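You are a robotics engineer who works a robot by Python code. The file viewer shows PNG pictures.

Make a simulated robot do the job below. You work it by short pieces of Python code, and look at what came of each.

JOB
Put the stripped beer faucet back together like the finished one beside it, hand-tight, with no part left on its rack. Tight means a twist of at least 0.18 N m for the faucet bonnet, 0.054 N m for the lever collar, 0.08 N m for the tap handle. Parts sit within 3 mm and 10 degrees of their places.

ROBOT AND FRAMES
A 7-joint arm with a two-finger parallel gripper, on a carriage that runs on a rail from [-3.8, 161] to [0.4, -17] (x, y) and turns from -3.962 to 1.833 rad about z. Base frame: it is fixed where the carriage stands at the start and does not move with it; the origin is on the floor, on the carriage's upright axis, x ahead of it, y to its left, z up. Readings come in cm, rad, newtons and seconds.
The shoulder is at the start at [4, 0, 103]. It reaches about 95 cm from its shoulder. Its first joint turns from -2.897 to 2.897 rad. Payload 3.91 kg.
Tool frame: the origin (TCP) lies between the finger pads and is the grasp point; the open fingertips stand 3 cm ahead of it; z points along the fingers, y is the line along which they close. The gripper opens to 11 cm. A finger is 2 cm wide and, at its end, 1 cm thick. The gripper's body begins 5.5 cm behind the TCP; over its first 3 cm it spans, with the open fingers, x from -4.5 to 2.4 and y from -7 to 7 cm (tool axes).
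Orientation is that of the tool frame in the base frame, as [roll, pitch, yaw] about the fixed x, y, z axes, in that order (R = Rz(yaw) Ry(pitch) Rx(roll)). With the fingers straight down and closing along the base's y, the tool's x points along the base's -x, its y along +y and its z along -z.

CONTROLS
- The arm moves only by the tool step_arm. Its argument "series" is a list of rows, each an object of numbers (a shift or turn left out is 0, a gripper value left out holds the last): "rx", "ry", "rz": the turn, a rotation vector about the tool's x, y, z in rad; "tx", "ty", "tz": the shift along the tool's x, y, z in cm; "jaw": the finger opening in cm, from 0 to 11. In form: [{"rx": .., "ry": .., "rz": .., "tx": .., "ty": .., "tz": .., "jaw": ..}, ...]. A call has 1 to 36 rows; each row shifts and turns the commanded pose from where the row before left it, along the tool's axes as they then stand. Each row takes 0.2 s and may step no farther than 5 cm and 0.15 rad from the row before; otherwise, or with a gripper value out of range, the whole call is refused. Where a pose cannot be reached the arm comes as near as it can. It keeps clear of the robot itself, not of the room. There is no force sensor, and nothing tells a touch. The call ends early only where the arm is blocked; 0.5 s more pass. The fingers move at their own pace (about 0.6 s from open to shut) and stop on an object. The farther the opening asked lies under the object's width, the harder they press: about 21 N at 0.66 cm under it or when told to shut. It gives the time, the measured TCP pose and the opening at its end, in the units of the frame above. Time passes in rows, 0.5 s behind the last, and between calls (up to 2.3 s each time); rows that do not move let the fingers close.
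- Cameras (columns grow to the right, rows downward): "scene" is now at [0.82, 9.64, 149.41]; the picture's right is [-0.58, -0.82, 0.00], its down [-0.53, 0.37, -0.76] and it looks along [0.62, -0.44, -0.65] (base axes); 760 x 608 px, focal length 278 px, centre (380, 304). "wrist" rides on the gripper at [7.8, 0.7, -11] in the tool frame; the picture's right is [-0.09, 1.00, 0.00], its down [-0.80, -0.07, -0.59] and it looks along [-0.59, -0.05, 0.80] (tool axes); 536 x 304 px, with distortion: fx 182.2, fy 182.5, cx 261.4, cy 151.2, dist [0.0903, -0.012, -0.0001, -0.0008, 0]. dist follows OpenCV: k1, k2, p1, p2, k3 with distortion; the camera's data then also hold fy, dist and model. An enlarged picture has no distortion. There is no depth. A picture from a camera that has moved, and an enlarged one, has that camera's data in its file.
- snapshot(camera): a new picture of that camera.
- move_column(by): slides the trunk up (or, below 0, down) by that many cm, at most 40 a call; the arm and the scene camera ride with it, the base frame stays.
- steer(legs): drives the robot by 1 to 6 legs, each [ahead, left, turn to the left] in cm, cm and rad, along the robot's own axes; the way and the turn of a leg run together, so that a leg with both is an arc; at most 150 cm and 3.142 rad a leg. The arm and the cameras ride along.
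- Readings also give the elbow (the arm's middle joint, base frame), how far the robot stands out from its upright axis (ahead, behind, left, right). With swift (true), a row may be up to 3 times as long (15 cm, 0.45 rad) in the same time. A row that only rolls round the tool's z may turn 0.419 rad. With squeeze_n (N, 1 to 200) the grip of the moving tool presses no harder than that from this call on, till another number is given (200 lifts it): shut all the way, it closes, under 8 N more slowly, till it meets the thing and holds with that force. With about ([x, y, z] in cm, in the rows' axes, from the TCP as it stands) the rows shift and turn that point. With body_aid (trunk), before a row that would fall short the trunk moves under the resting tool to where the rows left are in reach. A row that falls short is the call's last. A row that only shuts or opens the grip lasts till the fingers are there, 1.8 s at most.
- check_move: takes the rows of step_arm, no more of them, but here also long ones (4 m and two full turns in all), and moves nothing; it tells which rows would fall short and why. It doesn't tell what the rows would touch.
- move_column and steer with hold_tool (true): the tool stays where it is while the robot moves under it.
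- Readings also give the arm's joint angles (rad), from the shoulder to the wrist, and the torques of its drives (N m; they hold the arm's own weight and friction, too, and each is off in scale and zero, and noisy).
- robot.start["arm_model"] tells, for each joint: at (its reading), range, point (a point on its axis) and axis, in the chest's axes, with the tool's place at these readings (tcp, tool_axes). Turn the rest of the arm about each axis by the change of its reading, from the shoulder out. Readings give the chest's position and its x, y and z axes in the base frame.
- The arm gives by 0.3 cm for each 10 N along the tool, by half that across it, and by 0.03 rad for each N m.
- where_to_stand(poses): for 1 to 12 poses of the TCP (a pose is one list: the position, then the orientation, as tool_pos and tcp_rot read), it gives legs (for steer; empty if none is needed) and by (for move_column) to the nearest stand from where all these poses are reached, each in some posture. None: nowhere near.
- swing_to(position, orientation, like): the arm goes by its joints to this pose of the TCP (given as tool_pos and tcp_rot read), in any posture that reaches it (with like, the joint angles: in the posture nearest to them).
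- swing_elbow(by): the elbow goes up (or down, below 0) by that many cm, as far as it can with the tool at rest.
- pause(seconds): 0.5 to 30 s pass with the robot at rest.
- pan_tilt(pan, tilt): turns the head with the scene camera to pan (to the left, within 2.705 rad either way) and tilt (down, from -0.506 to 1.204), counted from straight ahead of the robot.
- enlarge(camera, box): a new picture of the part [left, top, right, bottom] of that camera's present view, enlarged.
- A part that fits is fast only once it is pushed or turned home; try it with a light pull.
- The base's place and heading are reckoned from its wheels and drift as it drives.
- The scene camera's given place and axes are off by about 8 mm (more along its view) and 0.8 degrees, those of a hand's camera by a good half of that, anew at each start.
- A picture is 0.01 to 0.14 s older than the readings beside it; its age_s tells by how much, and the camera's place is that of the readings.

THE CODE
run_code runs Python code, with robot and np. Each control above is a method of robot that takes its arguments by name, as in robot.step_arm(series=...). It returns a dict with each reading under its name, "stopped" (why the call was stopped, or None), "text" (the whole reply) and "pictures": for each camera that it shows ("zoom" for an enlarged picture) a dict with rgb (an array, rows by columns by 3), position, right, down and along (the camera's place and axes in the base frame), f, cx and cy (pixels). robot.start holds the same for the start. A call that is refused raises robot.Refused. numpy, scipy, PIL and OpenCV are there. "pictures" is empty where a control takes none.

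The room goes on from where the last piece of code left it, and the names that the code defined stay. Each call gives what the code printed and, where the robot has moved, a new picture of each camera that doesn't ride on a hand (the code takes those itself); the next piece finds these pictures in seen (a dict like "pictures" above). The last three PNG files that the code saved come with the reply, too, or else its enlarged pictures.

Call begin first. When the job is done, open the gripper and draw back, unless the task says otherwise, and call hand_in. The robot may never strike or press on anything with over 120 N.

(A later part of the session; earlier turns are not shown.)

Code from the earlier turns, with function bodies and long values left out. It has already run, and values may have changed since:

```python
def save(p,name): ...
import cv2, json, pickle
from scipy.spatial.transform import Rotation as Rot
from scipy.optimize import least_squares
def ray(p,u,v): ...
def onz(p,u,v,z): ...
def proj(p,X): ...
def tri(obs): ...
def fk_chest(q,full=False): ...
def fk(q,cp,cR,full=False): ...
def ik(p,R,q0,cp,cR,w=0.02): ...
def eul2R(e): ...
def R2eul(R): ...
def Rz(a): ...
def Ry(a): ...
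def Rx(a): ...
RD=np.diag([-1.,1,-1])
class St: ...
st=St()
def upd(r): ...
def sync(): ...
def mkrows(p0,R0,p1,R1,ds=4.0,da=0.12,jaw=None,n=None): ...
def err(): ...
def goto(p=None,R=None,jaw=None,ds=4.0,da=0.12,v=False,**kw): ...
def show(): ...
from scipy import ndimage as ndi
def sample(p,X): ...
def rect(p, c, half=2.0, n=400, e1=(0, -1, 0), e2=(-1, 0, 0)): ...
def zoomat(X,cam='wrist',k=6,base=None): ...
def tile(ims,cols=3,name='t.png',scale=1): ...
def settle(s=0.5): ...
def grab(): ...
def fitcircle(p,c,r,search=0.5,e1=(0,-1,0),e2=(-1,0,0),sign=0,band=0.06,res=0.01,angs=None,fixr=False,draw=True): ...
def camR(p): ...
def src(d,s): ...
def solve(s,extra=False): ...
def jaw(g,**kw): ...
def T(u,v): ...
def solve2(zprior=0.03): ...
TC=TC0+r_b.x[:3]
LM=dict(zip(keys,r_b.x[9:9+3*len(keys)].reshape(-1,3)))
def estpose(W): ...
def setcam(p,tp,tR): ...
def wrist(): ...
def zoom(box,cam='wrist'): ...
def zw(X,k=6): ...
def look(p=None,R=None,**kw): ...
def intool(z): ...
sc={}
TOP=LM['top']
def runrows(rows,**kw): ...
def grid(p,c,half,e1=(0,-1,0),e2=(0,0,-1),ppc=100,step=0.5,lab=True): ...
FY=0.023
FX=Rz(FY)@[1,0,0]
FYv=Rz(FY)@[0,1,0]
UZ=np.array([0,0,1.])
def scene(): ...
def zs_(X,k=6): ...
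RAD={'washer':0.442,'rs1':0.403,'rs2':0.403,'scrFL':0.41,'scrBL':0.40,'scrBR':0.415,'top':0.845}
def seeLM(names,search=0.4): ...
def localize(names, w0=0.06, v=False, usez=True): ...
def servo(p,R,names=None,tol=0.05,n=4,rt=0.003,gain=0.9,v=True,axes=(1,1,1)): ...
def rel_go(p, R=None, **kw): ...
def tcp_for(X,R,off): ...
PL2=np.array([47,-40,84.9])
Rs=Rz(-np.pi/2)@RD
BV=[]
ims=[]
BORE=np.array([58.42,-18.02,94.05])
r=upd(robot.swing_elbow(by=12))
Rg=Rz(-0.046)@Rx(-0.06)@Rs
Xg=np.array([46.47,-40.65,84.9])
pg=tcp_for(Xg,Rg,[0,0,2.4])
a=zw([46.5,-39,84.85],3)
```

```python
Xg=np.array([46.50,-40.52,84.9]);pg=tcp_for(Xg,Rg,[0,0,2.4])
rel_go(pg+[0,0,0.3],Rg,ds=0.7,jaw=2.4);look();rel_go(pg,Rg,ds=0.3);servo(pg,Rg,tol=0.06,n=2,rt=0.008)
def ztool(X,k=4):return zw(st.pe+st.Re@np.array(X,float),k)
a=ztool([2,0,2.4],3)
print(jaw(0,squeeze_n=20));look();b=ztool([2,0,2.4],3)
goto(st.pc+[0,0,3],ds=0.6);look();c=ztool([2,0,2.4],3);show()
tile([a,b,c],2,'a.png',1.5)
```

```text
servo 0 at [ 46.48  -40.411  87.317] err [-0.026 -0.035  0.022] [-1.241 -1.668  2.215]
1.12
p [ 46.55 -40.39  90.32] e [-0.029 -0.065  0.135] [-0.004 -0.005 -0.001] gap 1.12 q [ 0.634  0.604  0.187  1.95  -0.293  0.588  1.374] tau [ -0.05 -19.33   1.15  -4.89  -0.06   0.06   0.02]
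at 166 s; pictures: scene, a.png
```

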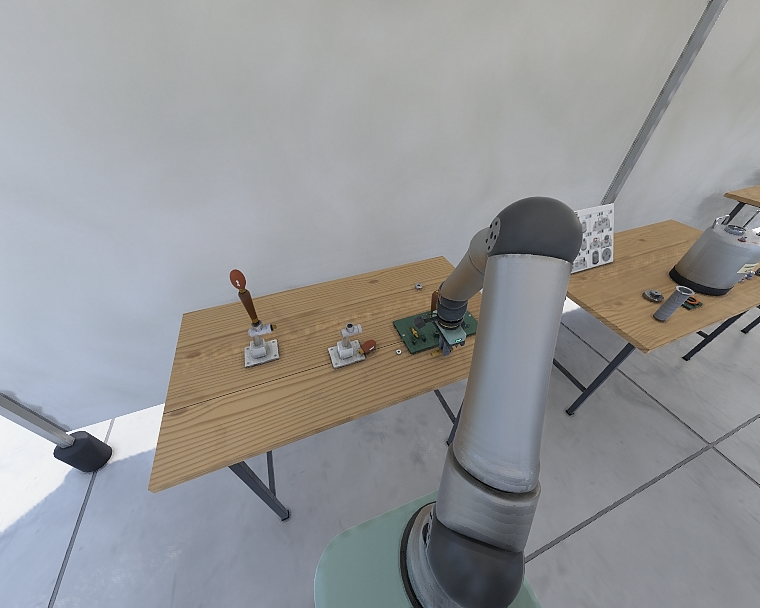

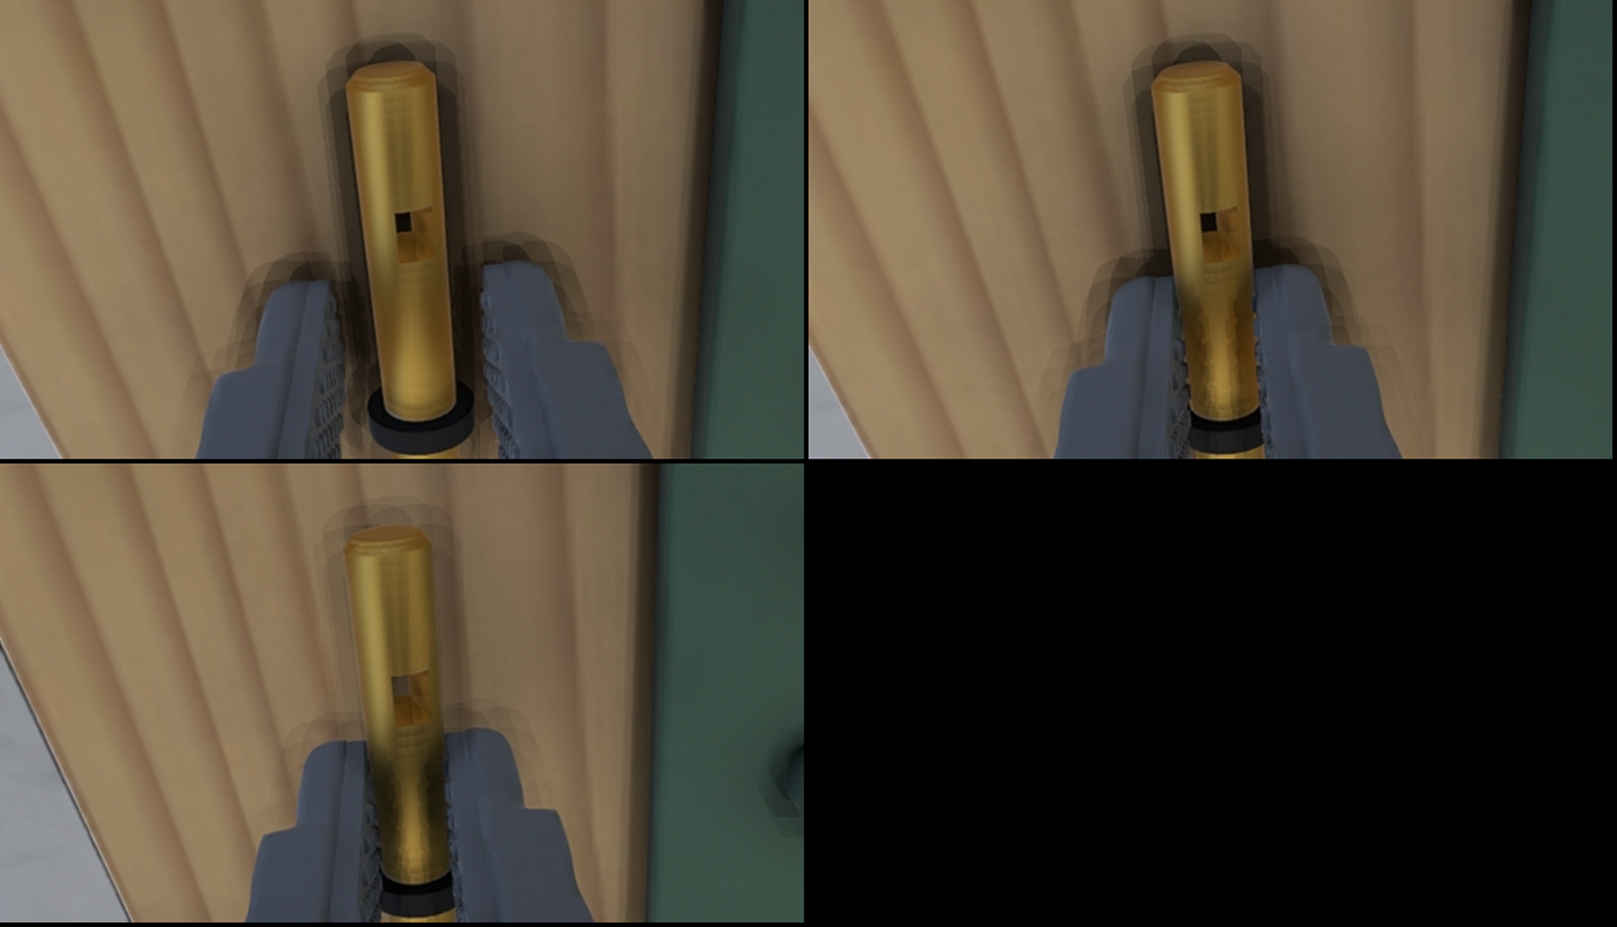

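```python
def present(p=(40,-10,118),flip=False,off=(0,0,0)):
    S=scene();p=np.array(p,float);los=p-S['position'];los/=np.linalg.norm(los)
    y=-los if flip else los;z=np.array([0,0,-1.]);z=z-y*(y@z);z/=np.linalg.norm(z);R=np.stack([np.cross(y,z),y,z],1)
    return tcp_for(p,R,off),R
goto([46,-36,100],Rs)
p,R=present(off=(1,0,2.4))
print(robot.check_move(series=mkrows(st.pc,st.Rc,p,R))['text'])
look(p,R);show();c=ztool([2,0,2.4],3);scene()
a=zs_(st.pe+st.Re@[1,0,2.4]);HS=a
tile([grid(intool(c),[1,0,2.4],(4.5,1.5),(-1,0,0),(0,-1,0),140),grid(a,st.pe+st.Re@[1,0,2.4],(5.5,3.5),-st.Re[:,0],st.Re[:,2],120)],1,'a.png')
```

```text
every row is in reach
p [ 41.69 -11.43 119.62] e [ 0.165 -0.212 -0.098] [-0.001 -0.001 -0.001] gap 1.12 q [0.248 0.37  0.415 1.585 0.087 1.953 1.904] tau [  0.   -16.75   1.18  -6.43   0.27   0.77  -0.06]
at 170 s; pictures: scene, a.png
```

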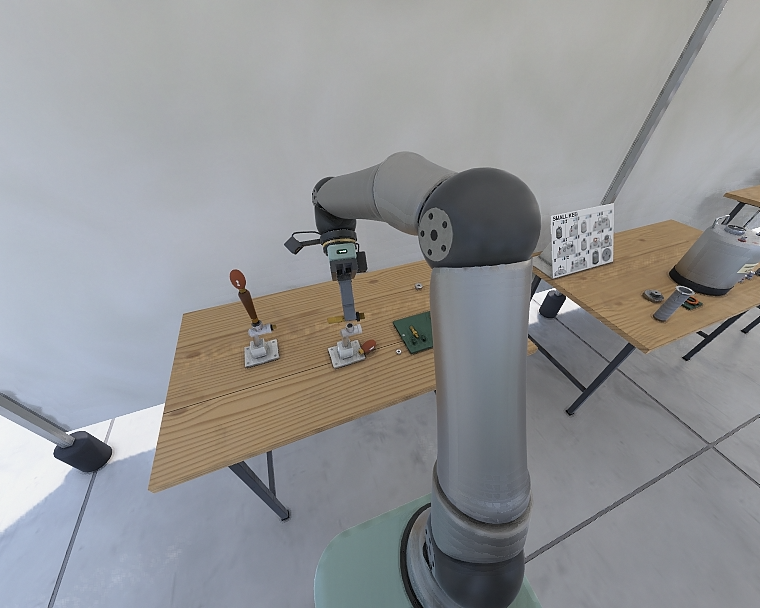

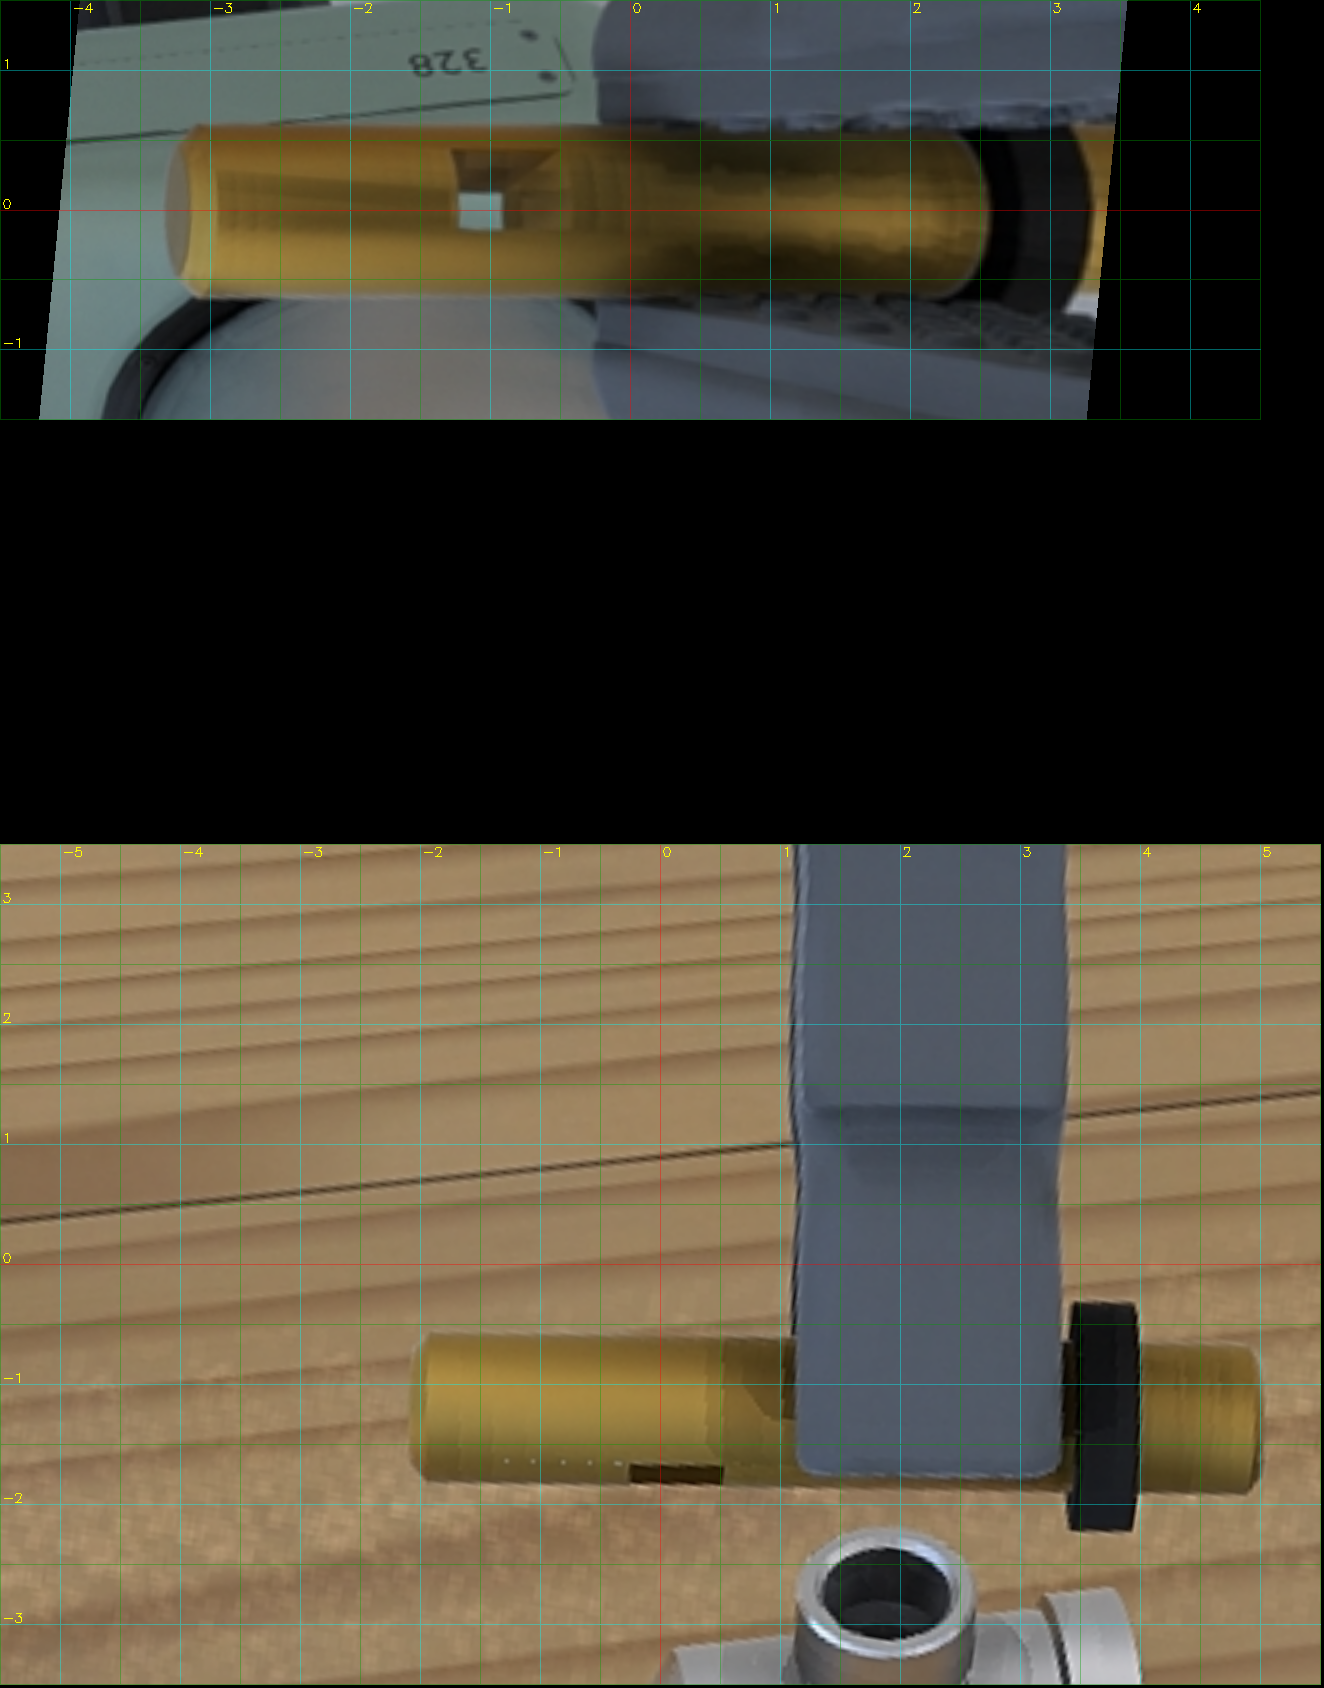

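```python
def frame(a,u):
    a=np.array(a,float);a/=np.linalg.norm(a);u=np.array(u,float);u=u-a*(a@u);u/=np.linalg.norm(u);return np.stack([a,u,np.cross(a,u)],1)
ph=np.radians(17.3)
Ri=frame(FYv,UZ)@frame([1,0,-0.005],[0,np.sin(ph),-np.cos(ph)]).T
tipT=np.array([4.3,0,2.47])
def pins(d):return tcp_for(BORE+d*FYv,Ri,tipT)
print(pins(-1),Ri)
goto([52,-24,108],Rs)
goto(pins(-2.5)+[0,0,5],Ri);look();rel_go(pins(-2),Ri,ds=1.5);servo(pins(-1),Ri,tol=0.08,n=2,rt=0.005);show()
scene();tile([zw(BORE,3),st.W],2,'a.png',1.5);save(zs_(BORE),'b.png')
for k in LM:print(k,proj(st.W,LM[k]))
```

```text
[ 57.801 -23.323  96.429] [[-0.022  0.955  0.297]
 [ 1.     0.022  0.002]
 [-0.005  0.297 -0.955]]
servo 2 at [ 57.806 -23.364  96.424] err [ 0.005 -0.04  -0.005] [-3.405 -4.578 -2.376]
p [ 57.76 -23.36  96.26] e [-0.078 -0.153  0.009] [-0.007 -0.008 -0.005] gap 1.13 q [ 0.37   0.511  0.293  1.937 -0.253  0.417  1.628] tau [  0.1  -18.42   1.55  -5.72  -0.05  -0.32   0.  ]
washer [[207.303 135.664]]
rs1 [[251.27  153.143]]
scrFL [[ 144.06  -163.174]]
scrBL [[ 244.828 -158.451]]
scrBR [[258.384  10.638]]
top [[265.696 -61.44 ]]
rs2 [[266.091 244.102]]
at 177 s; pictures: scene, a.png, b.png
```

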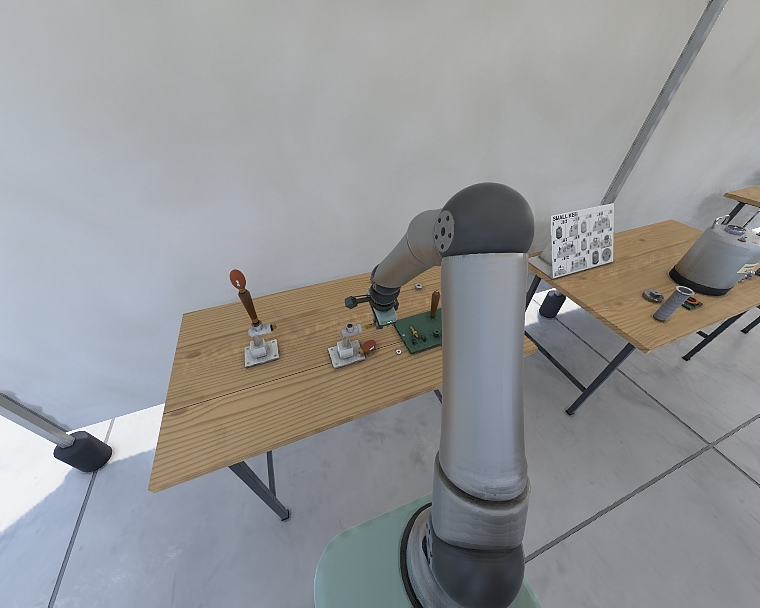

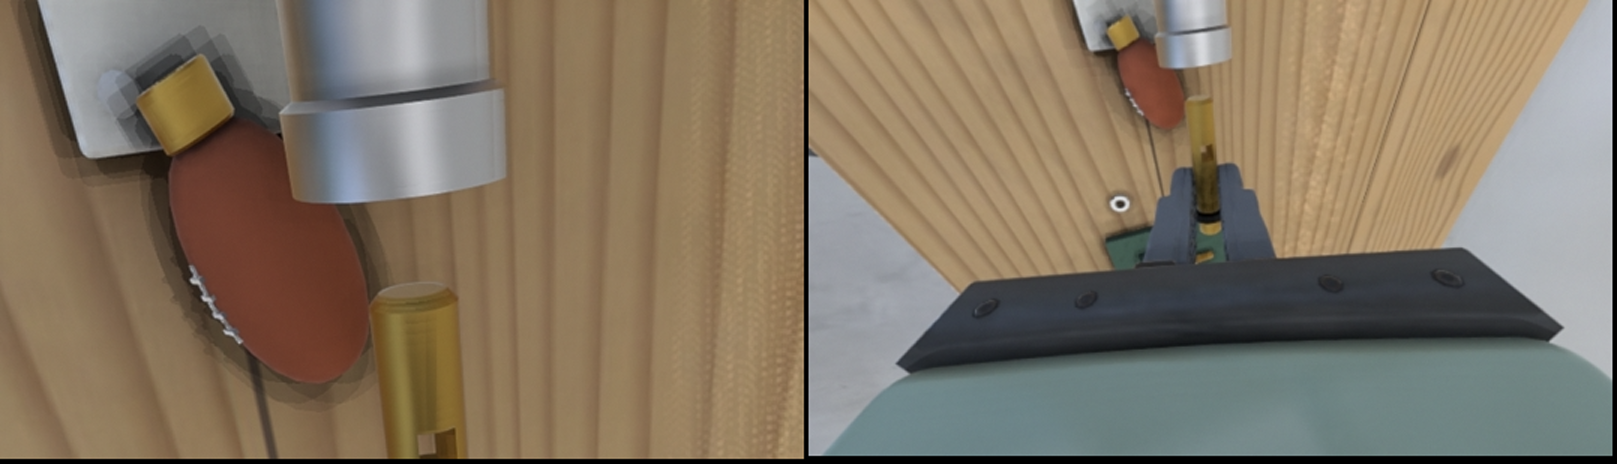

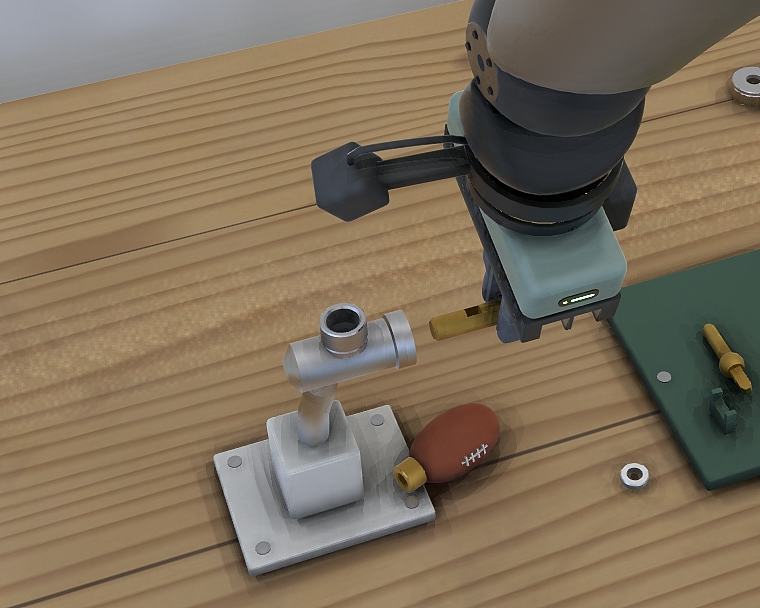

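```python
def sideview(z,X,a,half,ppc=120,vert=False,step=0.5):
    a=np.array(a,float);l=np.array(X)-z['position'];l=l-a*(a@l);l/=np.linalg.norm(l);b=np.cross(l,a)
    if vert:return grid(z,X,half,b,-a,ppc,step) if True else None
    return grid(z,X,half,a,b,ppc,step)
def silh(z,X,a,s0,s1,r,w=0.15,n=15):
    # centre offset and radius of a cylinder's outline about the axis X+s*a; offset along cross(los,a)
    a=np.array(a,float);l=np.array(X)-z['position'];l=l-a*(a@l);D=np.linalg.norm(l);l/=D;b=np.cross(l,a)
    ss=np.linspace(s0,s1,n);o=[]
    for sg in (-1,1):
        t=sg*r+np.arange(-w,w,0.004)
        im=sample(z,np.array(X)+ss[:,None,None]*a+t[None,:,None]*b).mean(0)
        g=np.linalg.norm(ndi.gaussian_filter1d(im,3,axis=0,order=1),axis=1);o.append(t[g.argmax()])
    return round((o[0]+o[1])/2,3),round((o[1]-o[0])/2,3),b
localize(['washer'],v=True)
a=zw(BORE-0.5*FYv,3);b=zs_(BORE)
tile([sideview(a,BORE,-FYv,(3.5,2.2)),sideview(b,BORE,-FYv,(4.5,3.2))],2,'a.png')
print(silh(a,BORE,-FYv,-0.7,-0.2,1.42),silh(a,BORE,-FYv,1.4,2.2,0.62))
print(st.pe-pins(-1))
```

```text
loc [-0.028  0.035 -0.018] [ 0.221  0.133 -0.087] [('washer', np.float64(1.0))] [-0.1 -0.1]
(np.float64(0.064), np.float64(1.378), array([-0.96 , -0.022, -0.278])) (np.float64(0.014), np.float64(0.604), array([-0.96 , -0.022, -0.278]))
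[-0.025 -0.003 -0.024]
at 177 s; pictures: none, as the robot has not moved
```

```python
tile([sideview(a,BORE,-FYv,(3.2,2.2)),sideview(b,BORE,-FYv,(4.0,3.2))],2,'c.png')
```

```text
at 177 s; pictures: c.png
```

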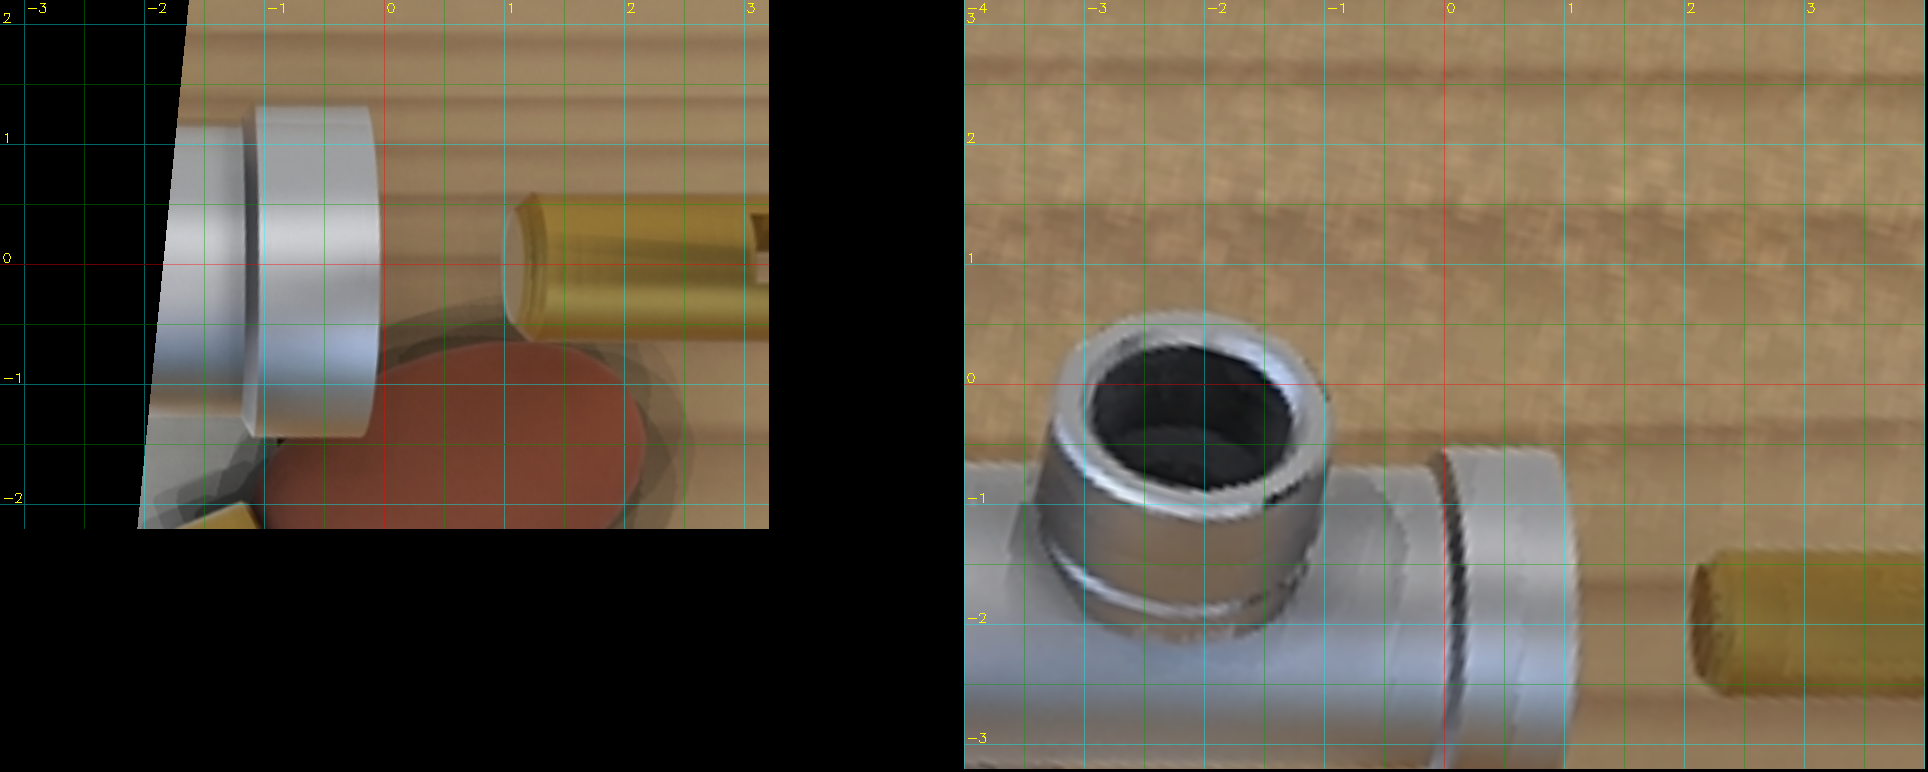

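```python
def scene_raw():return robot.snapshot(camera='scene')['pictures']['scene']
SC=np.zeros(6)
def fixs(p,x=None):
    x=SC if x is None else x
    if 'M0' not in p:p['M0']=camR(p);p['P0']=np.array(p['position'])
    M=p['M0']@Rot.from_rotvec(x[3:]).as_matrix();p['position']=p['P0']+p['M0']@x[:3]
    p['right'],p['down'],p['along']=M[:,0].copy(),M[:,1].copy(),M[:,2].copy();return p
def scene():
    st.S=fixs(scene_raw());return st.S
def zoom(box,cam='wrist'):
    p=robot.enlarge(camera=cam,box=[int(round(b)) for b in box])['pictures']['zoom']
    return setcam(p,st.pe,st.Re) if cam=='wrist' else fixs(p)
scene();b=zs_(BORE)
SO=[]
for k,uv in dict(top=(343.5,321),scrFL=(263,548),scrBL=(234.5,461.5),scrBR=(377,420),washer=(634.5,473.5),rs1=(664,377)).items():
    C0=onz(b,*uv,LM[k][2]);C,r,inl,im=fitcircle(b,C0,RAD[k],0.1,band=0.12,res=0.02,sign=1 if k=='top' else 0);print(k,C-LM[k],r,inl);SO.append((b,LM[k],proj(b,C)[0]))
b2=zs_([67.75,12.67,85]);save(b2,'b.png')
```

```text
top [-2.487 -0.843  0.   ] 0.795740436559475 0.9333333333333333
scrFL [-2.466 -0.812  0.   ] 0.40735178200822325 0.9916666666666667
scrBL [-2.66 -0.85  0.  ] 0.4057840283209028 1.0
scrBR [-2.71  -0.764  0.   ] 0.40686562516559727 0.9666666666666667
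washer [-2.673 -0.587  0.   ] 0.4187061279533733 1.0
rs1 [-2.849 -0.54   0.   ] 0.38438239600525437 1.0
at 177 s; pictures: b.png
```

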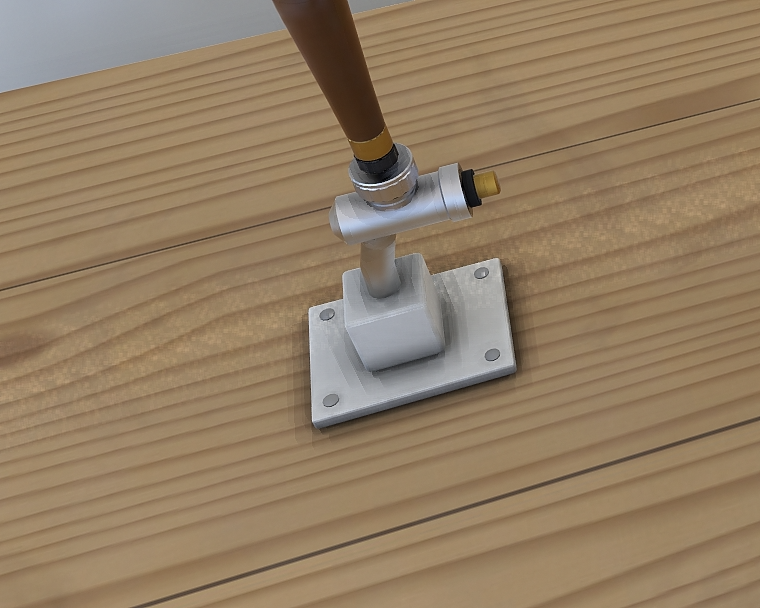

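```python
SO+=[(b2,sc['FR'],np.array([492,355])),(b2,sc['BR'],np.array([481.5,273.5])),(b2,sc['BL'],np.array([327,315]))]
SO+=[(HS,np.array([41.69,-11.43,119.62]),None)][:0]
def f(x):
    return np.r_[np.concatenate([proj(fixs(dict(z),x),X)[0]-uv for z,X,uv in SO]),x[:3]/2,x[3:]/0.03]
s=least_squares(f,np.zeros(6));SC=s.x;print(SC,s.fun.round(1))
scene();b=zs_(BORE)
print(silh(b,BORE,-FYv,-0.7,-0.3,1.40),silh(b,BORE,-FYv,1.5,2.6,0.62))
tile([sideview(b,BORE,-FYv,(4.0,3.2))],1,'c.png')
```

```text
[-0.687  0.321  0.231  0.023 -0.01  -0.004] [-0.6  0.4  0.5 -0.3  0.7 -0.6  0.5  0.4 -0.2 -0.1 -0.1  0.2 -0.5 -0.2 -0.8  0.3  0.5 -0.1 -0.3  0.2  0.1  0.8 -0.3 -0.1]
(np.float64(0.004), np.float64(1.422), array([-0.737, -0.017, -0.676])) (np.float64(0.018), np.float64(0.608), array([-0.737, -0.017, -0.676]))
at 177 s; pictures: c.png
```

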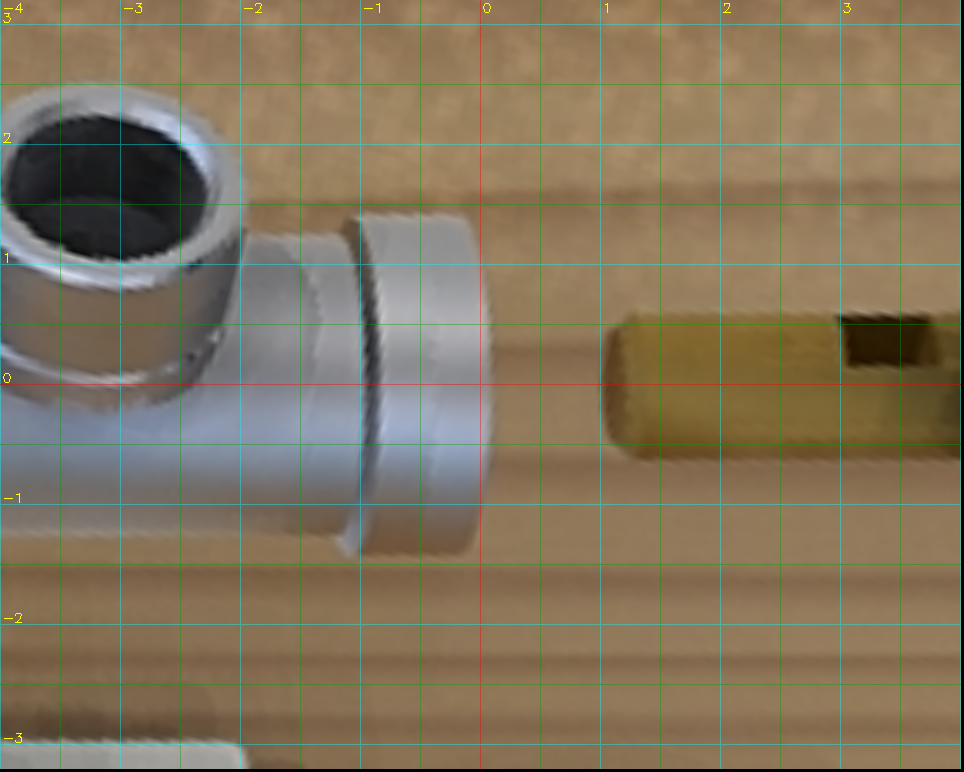

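```python
def chk(d):
    look();localize(['washer']);a=zw(BORE-0.3*FYv,3.2);scene();b=zs_(BORE)
    s0=max(-d+0.4,0.4)
    w1=silh(a,BORE,-FYv,-0.7,-0.2,1.40);w2=silh(a,BORE,-FYv,s0,s0+0.7,0.61);s1=silh(b,BORE,-FYv,-0.7,-0.3,1.40);s2=silh(b,BORE,-FYv,s0,s0+0.9,0.61)
    A=np.array([w1[2][[0,2]],s1[2][[0,2]]]);e=np.array([w2[0]-w1[0],s2[0]-s1[0]])
    print('d',d,'rel',e,'dx,dz',np.linalg.solve(A,e),'pose',st.pe-pins(d),Rot.from_matrix(st.Re@Ri.T).as_rotvec()*1000,'cmd',st.pe-st.pc,st.tau)
    return a,b
goto(st.pc+[-0.06,0,0.05]+0.8*FYv,ds=0.3);a,b=chk(-0.2)
tile([sideview(a,BORE,-FYv,(3.2,2.2),100),sideview(b,BORE,-FYv,(4.0,2.2),100)],2,'c.png')
```

```text
d -0.2 rel [-0.048 -0.056] dx,dz [0.038 0.041] pose [-0.023 -0.062  0.083] [-3.647 -2.587 -2.266] cmd [ 0.    -0.178  0.212] [  0.03 -18.32   1.4   -5.79  -0.05  -0.34  -0.1 ]
at 178 s; pictures: scene, c.png
```

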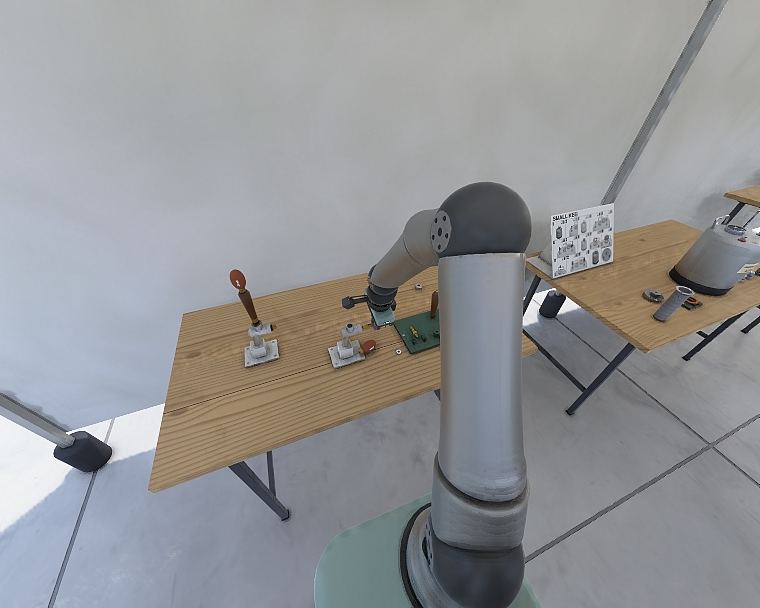

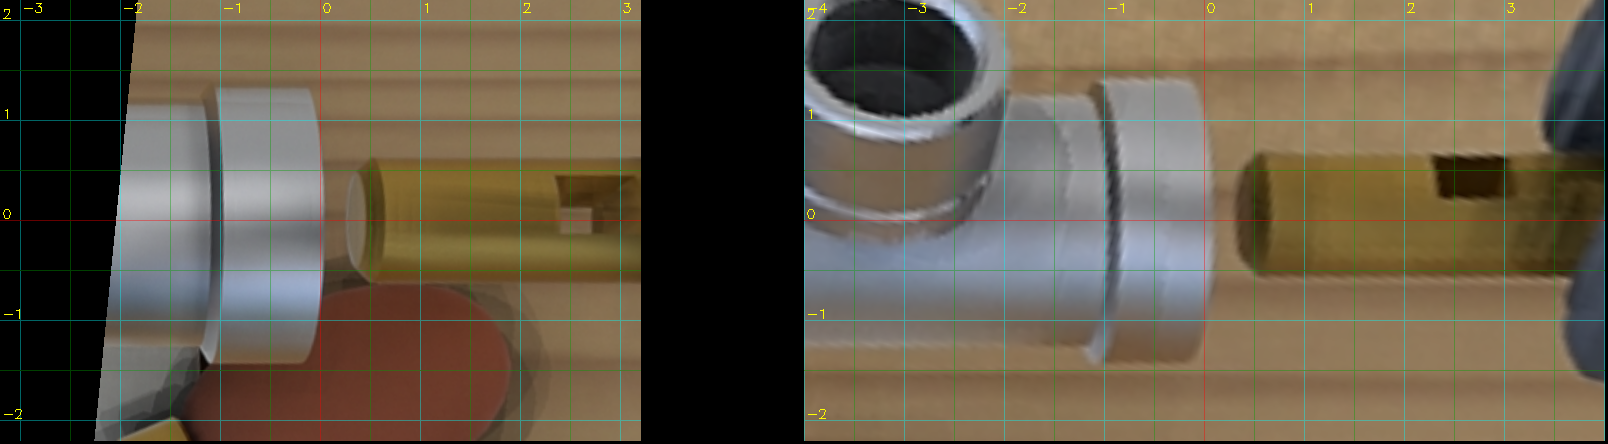

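```python
goto(st.pc+[-0.04,0,-0.04]+0.5*FYv,ds=0.15);a,b=chk(0.3)
if abs((st.pe-pins(0.3))@FYv)<0.17:
    goto(st.pc+0.6*FYv,ds=0.2);a,b=chk(0.9)
tile([sideview(a,BORE,-FYv,(3.2,2.2),100),sideview(b,BORE,-FYv,(4.0,2.2),100)],2,'c.png')
```

```text
d 0.3 rel [-0.072 -0.012] dx,dz [ 0.101 -0.093] pose [ 0.04  -0.132 -0.055] [-3.372 -3.415 -2.72 ] cmd [ 0.102 -0.249  0.113] [  0.28 -18.65   1.6   -5.7   -0.01  -0.29  -0.02]
d 0.9 rel [-0.074 -0.044] dx,dz [ 0.085 -0.027] pose [ 0.026 -0.104 -0.027] [-4.083 -2.498 -3.164] cmd [ 0.089 -0.22   0.141] [  0.2  -18.96   1.36  -6.2   -0.04  -0.3   -0.08]
at 181 s; pictures: scene, c.png
```

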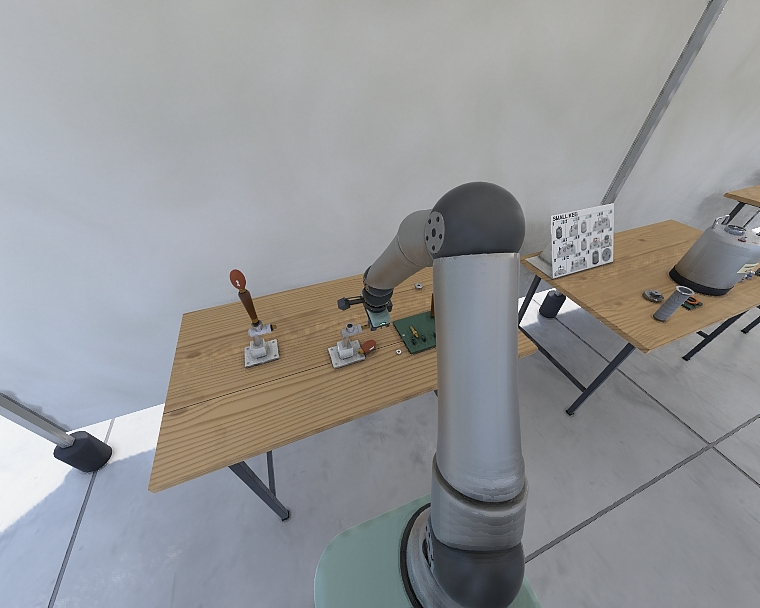

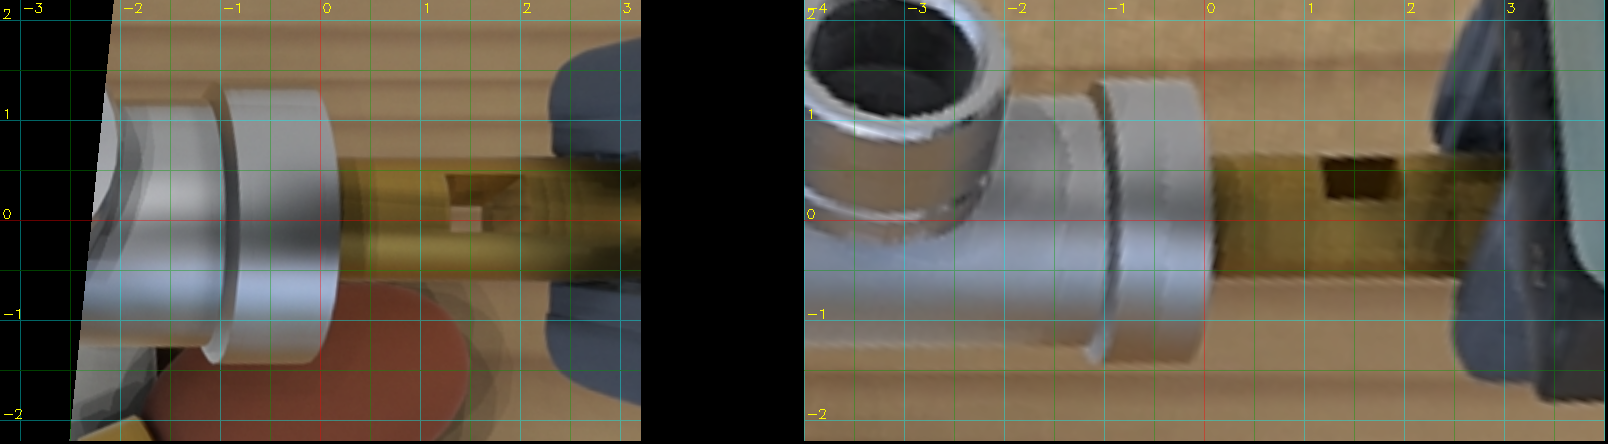

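```python
goto(st.pc+[-0.06,0,0]+1.1*FYv,ds=0.25);look();localize(['washer']);print(st.pe-pins(2.0),st.tau)
goto(st.pc+1.1*FYv,ds=0.25);look();localize(['washer']);print(st.pe-pins(3.1),st.tau)
a=zw(BORE-0.3*FYv,3.2)
jaw(1.5,squeeze_n=8);jaw(2.8);look();b=zw(BORE-1.5*FYv,3.2)
goto(st.pc-2.8*FYv,ds=0.7);look();localize(['washer']);print(st.pe-pins(0.3));c=zw(BORE-1.5*FYv,3.2)
tile([sideview(k,BORE,-FYv,(4.5,2.2),90) for k in (a,b,c)],2,'c.png')
```

```text
[-0.013 -0.156 -0.012] [ -0.05 -19.03   1.72  -6.23   0.03  -0.44  -0.01]
[-0.046 -0.238 -0.004] [ -2.52 -19.19   3.66  -4.8    0.38  -0.02   0.03]
[-0.045 -0.151  0.004]
at 189 s; pictures: scene, c.png
```

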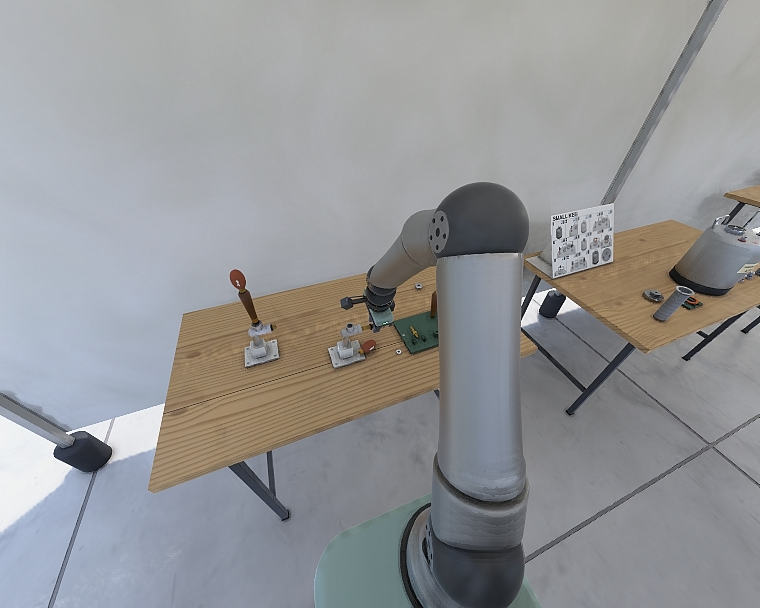

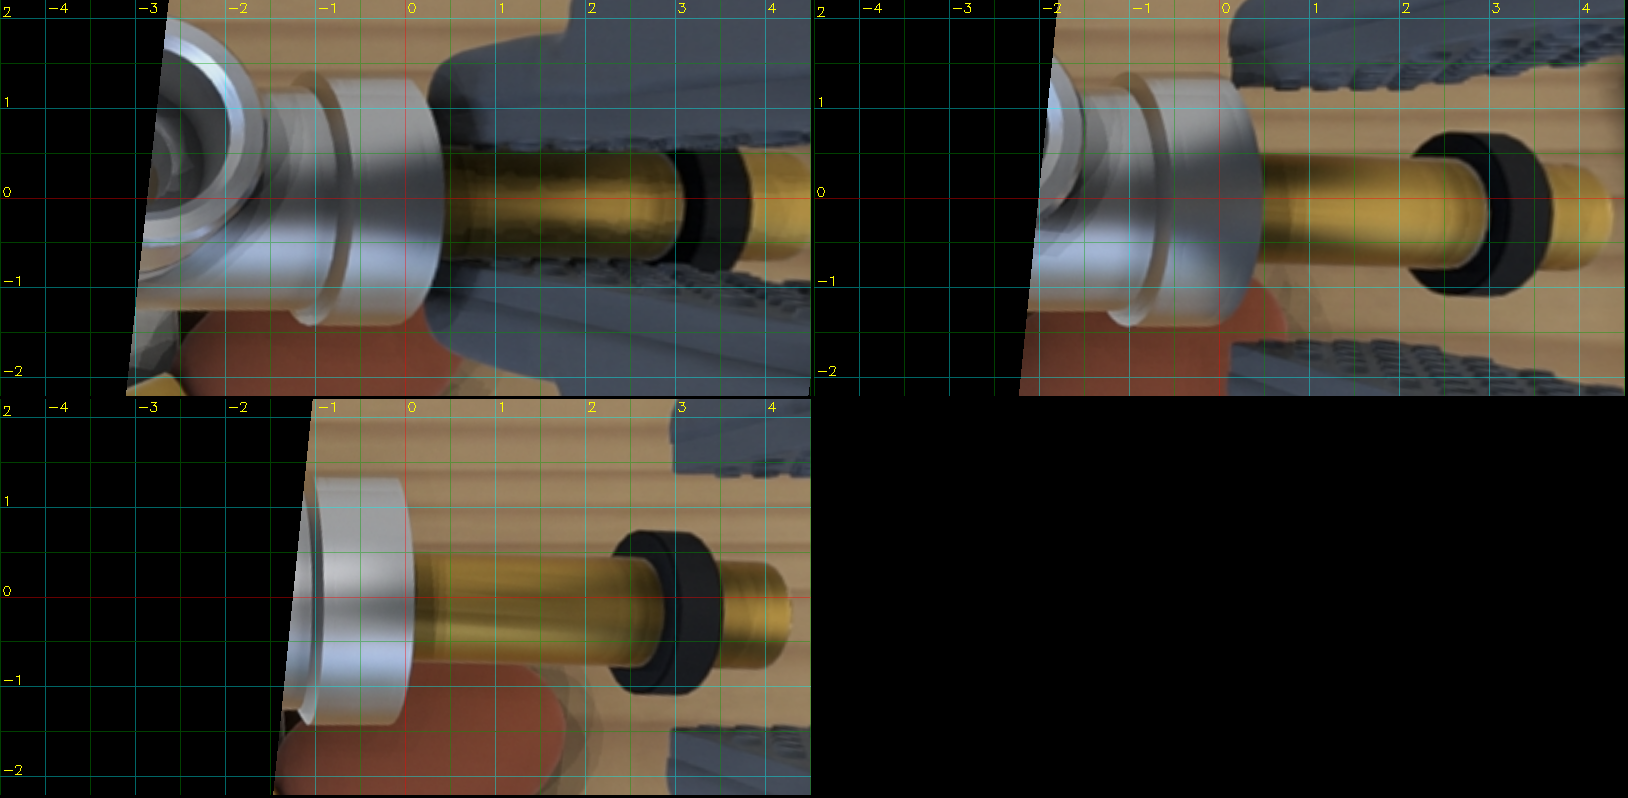

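```python
def jac():
    p,R,js,ax=fk(st.q,st.cp,st.cR,True)
    return np.concatenate([np.cross(ax,(p-js)/100).T,ax.T],0)
def taus(n=4):
    T_=[]
    for i in range(n):settle();T_.append(st.tau)
    return np.mean(T_,0)
SIG=np.array([0.35,0.45,0.3,0.3,0.07,0.07,0.05])
def force(t,t0):
    # force (N) that the tool puts on the world, at the TCP
    J=jac()[:3];return np.linalg.lstsq(J.T/SIG[:,None],(t-t0)/SIG,rcond=None)[0]
goto(st.pc-0.2*FYv,ds=0.3);t0=taus()
print(jaw(0,squeeze_n=12));look();print(force(taus(2),t0))
d=0.1
for i in range(6):
    goto(st.pc+0.3*FYv,ds=0.15);d+=0.3;t=taus(2);wrist();localize(['washer']);f=force(t,t0)
    print(round(d,2),st.pe-pins(d),f)
    if np.linalg.norm(f)>10:break
c=zw(BORE-1.0*FYv,3.2);scene();b=zs_(BORE)
tile([sideview(k,BORE,-FYv,(4.5,2.2),90) for k in (c,b)],2,'c.png')
```

```text
1.18
[0.    0.121 0.048]
0.4 [-0.137 -0.395 -0.065] [-1.696  5.372 -1.241]
0.7 [-0.124 -0.673 -0.044] [-0.633  9.744 -0.156]
1.0 [-0.198 -0.872  0.116] [-1.481 16.915 -1.159]
at 200 s; pictures: scene, c.png
```

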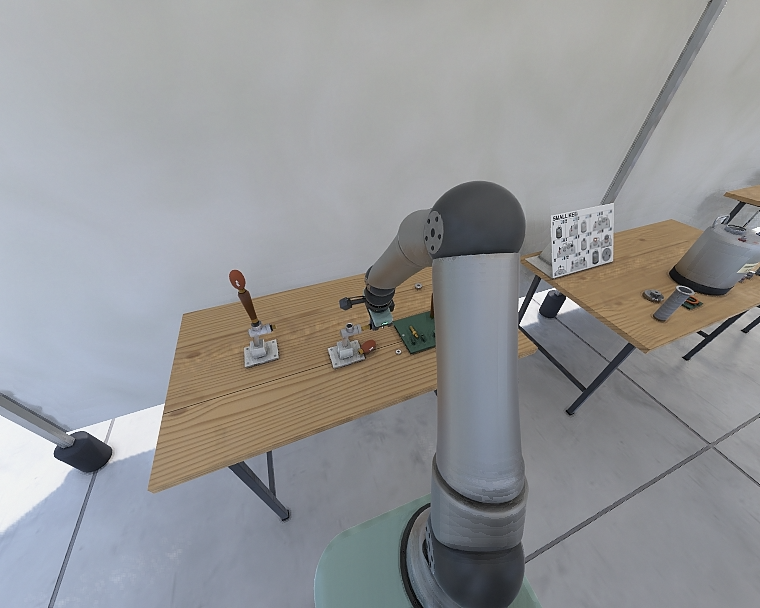

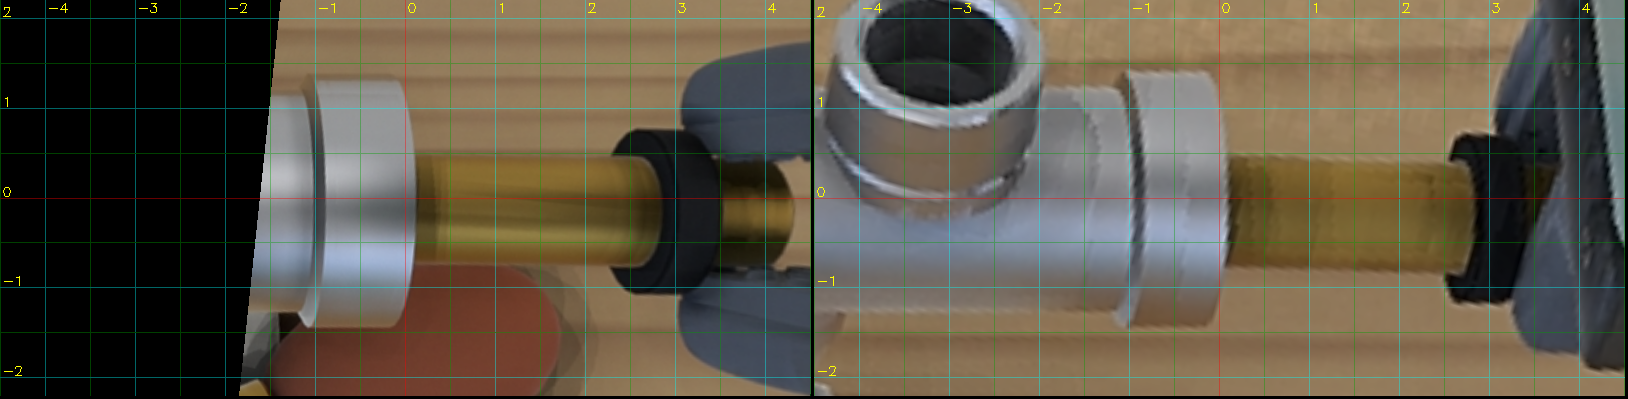

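```python
goto(st.pc-0.9*FYv,ds=0.3);print(force(taus(2),t0))
jaw(1.5,squeeze_n=8);jaw(2.8);pc_tail=st.pc.copy();Rc_tail=st.Rc.copy()
goto(st.pc-4*st.Rc[:,2],ds=1)
Rt=Rz(FY)@Rs
def camat(C,R):return np.array(C,float)-R@TC
Rl=Rz(FY)@Rx(0.25)@Rs
look(camat(TOP+[0,0,14],Rl),Rl);print(st.pe,st.W['position'])
a=zw(TOP-2*UZ,5)
look(camat(TOP+[0,2.0,14],Rl),Rl);b=zw(TOP-2*UZ,5)
def bright(im,g=0.55):return (255*(np.asarray(im)/255.)**g).astype(np.uint8)
tile([bright(grid(k,TOP-2.0*UZ,(1.5,1.5),-FYv,-FX,250)) for k in (a,b)],2,'c.png');tile([a,b],2,'b.png',1.5)
```

```text
[ 0.816  2.498 -2.856]
[ 58.089 -18.921  98.854] [ 58.269 -14.856 110.479]
at 208 s; pictures: scene, c.png, b.png
```

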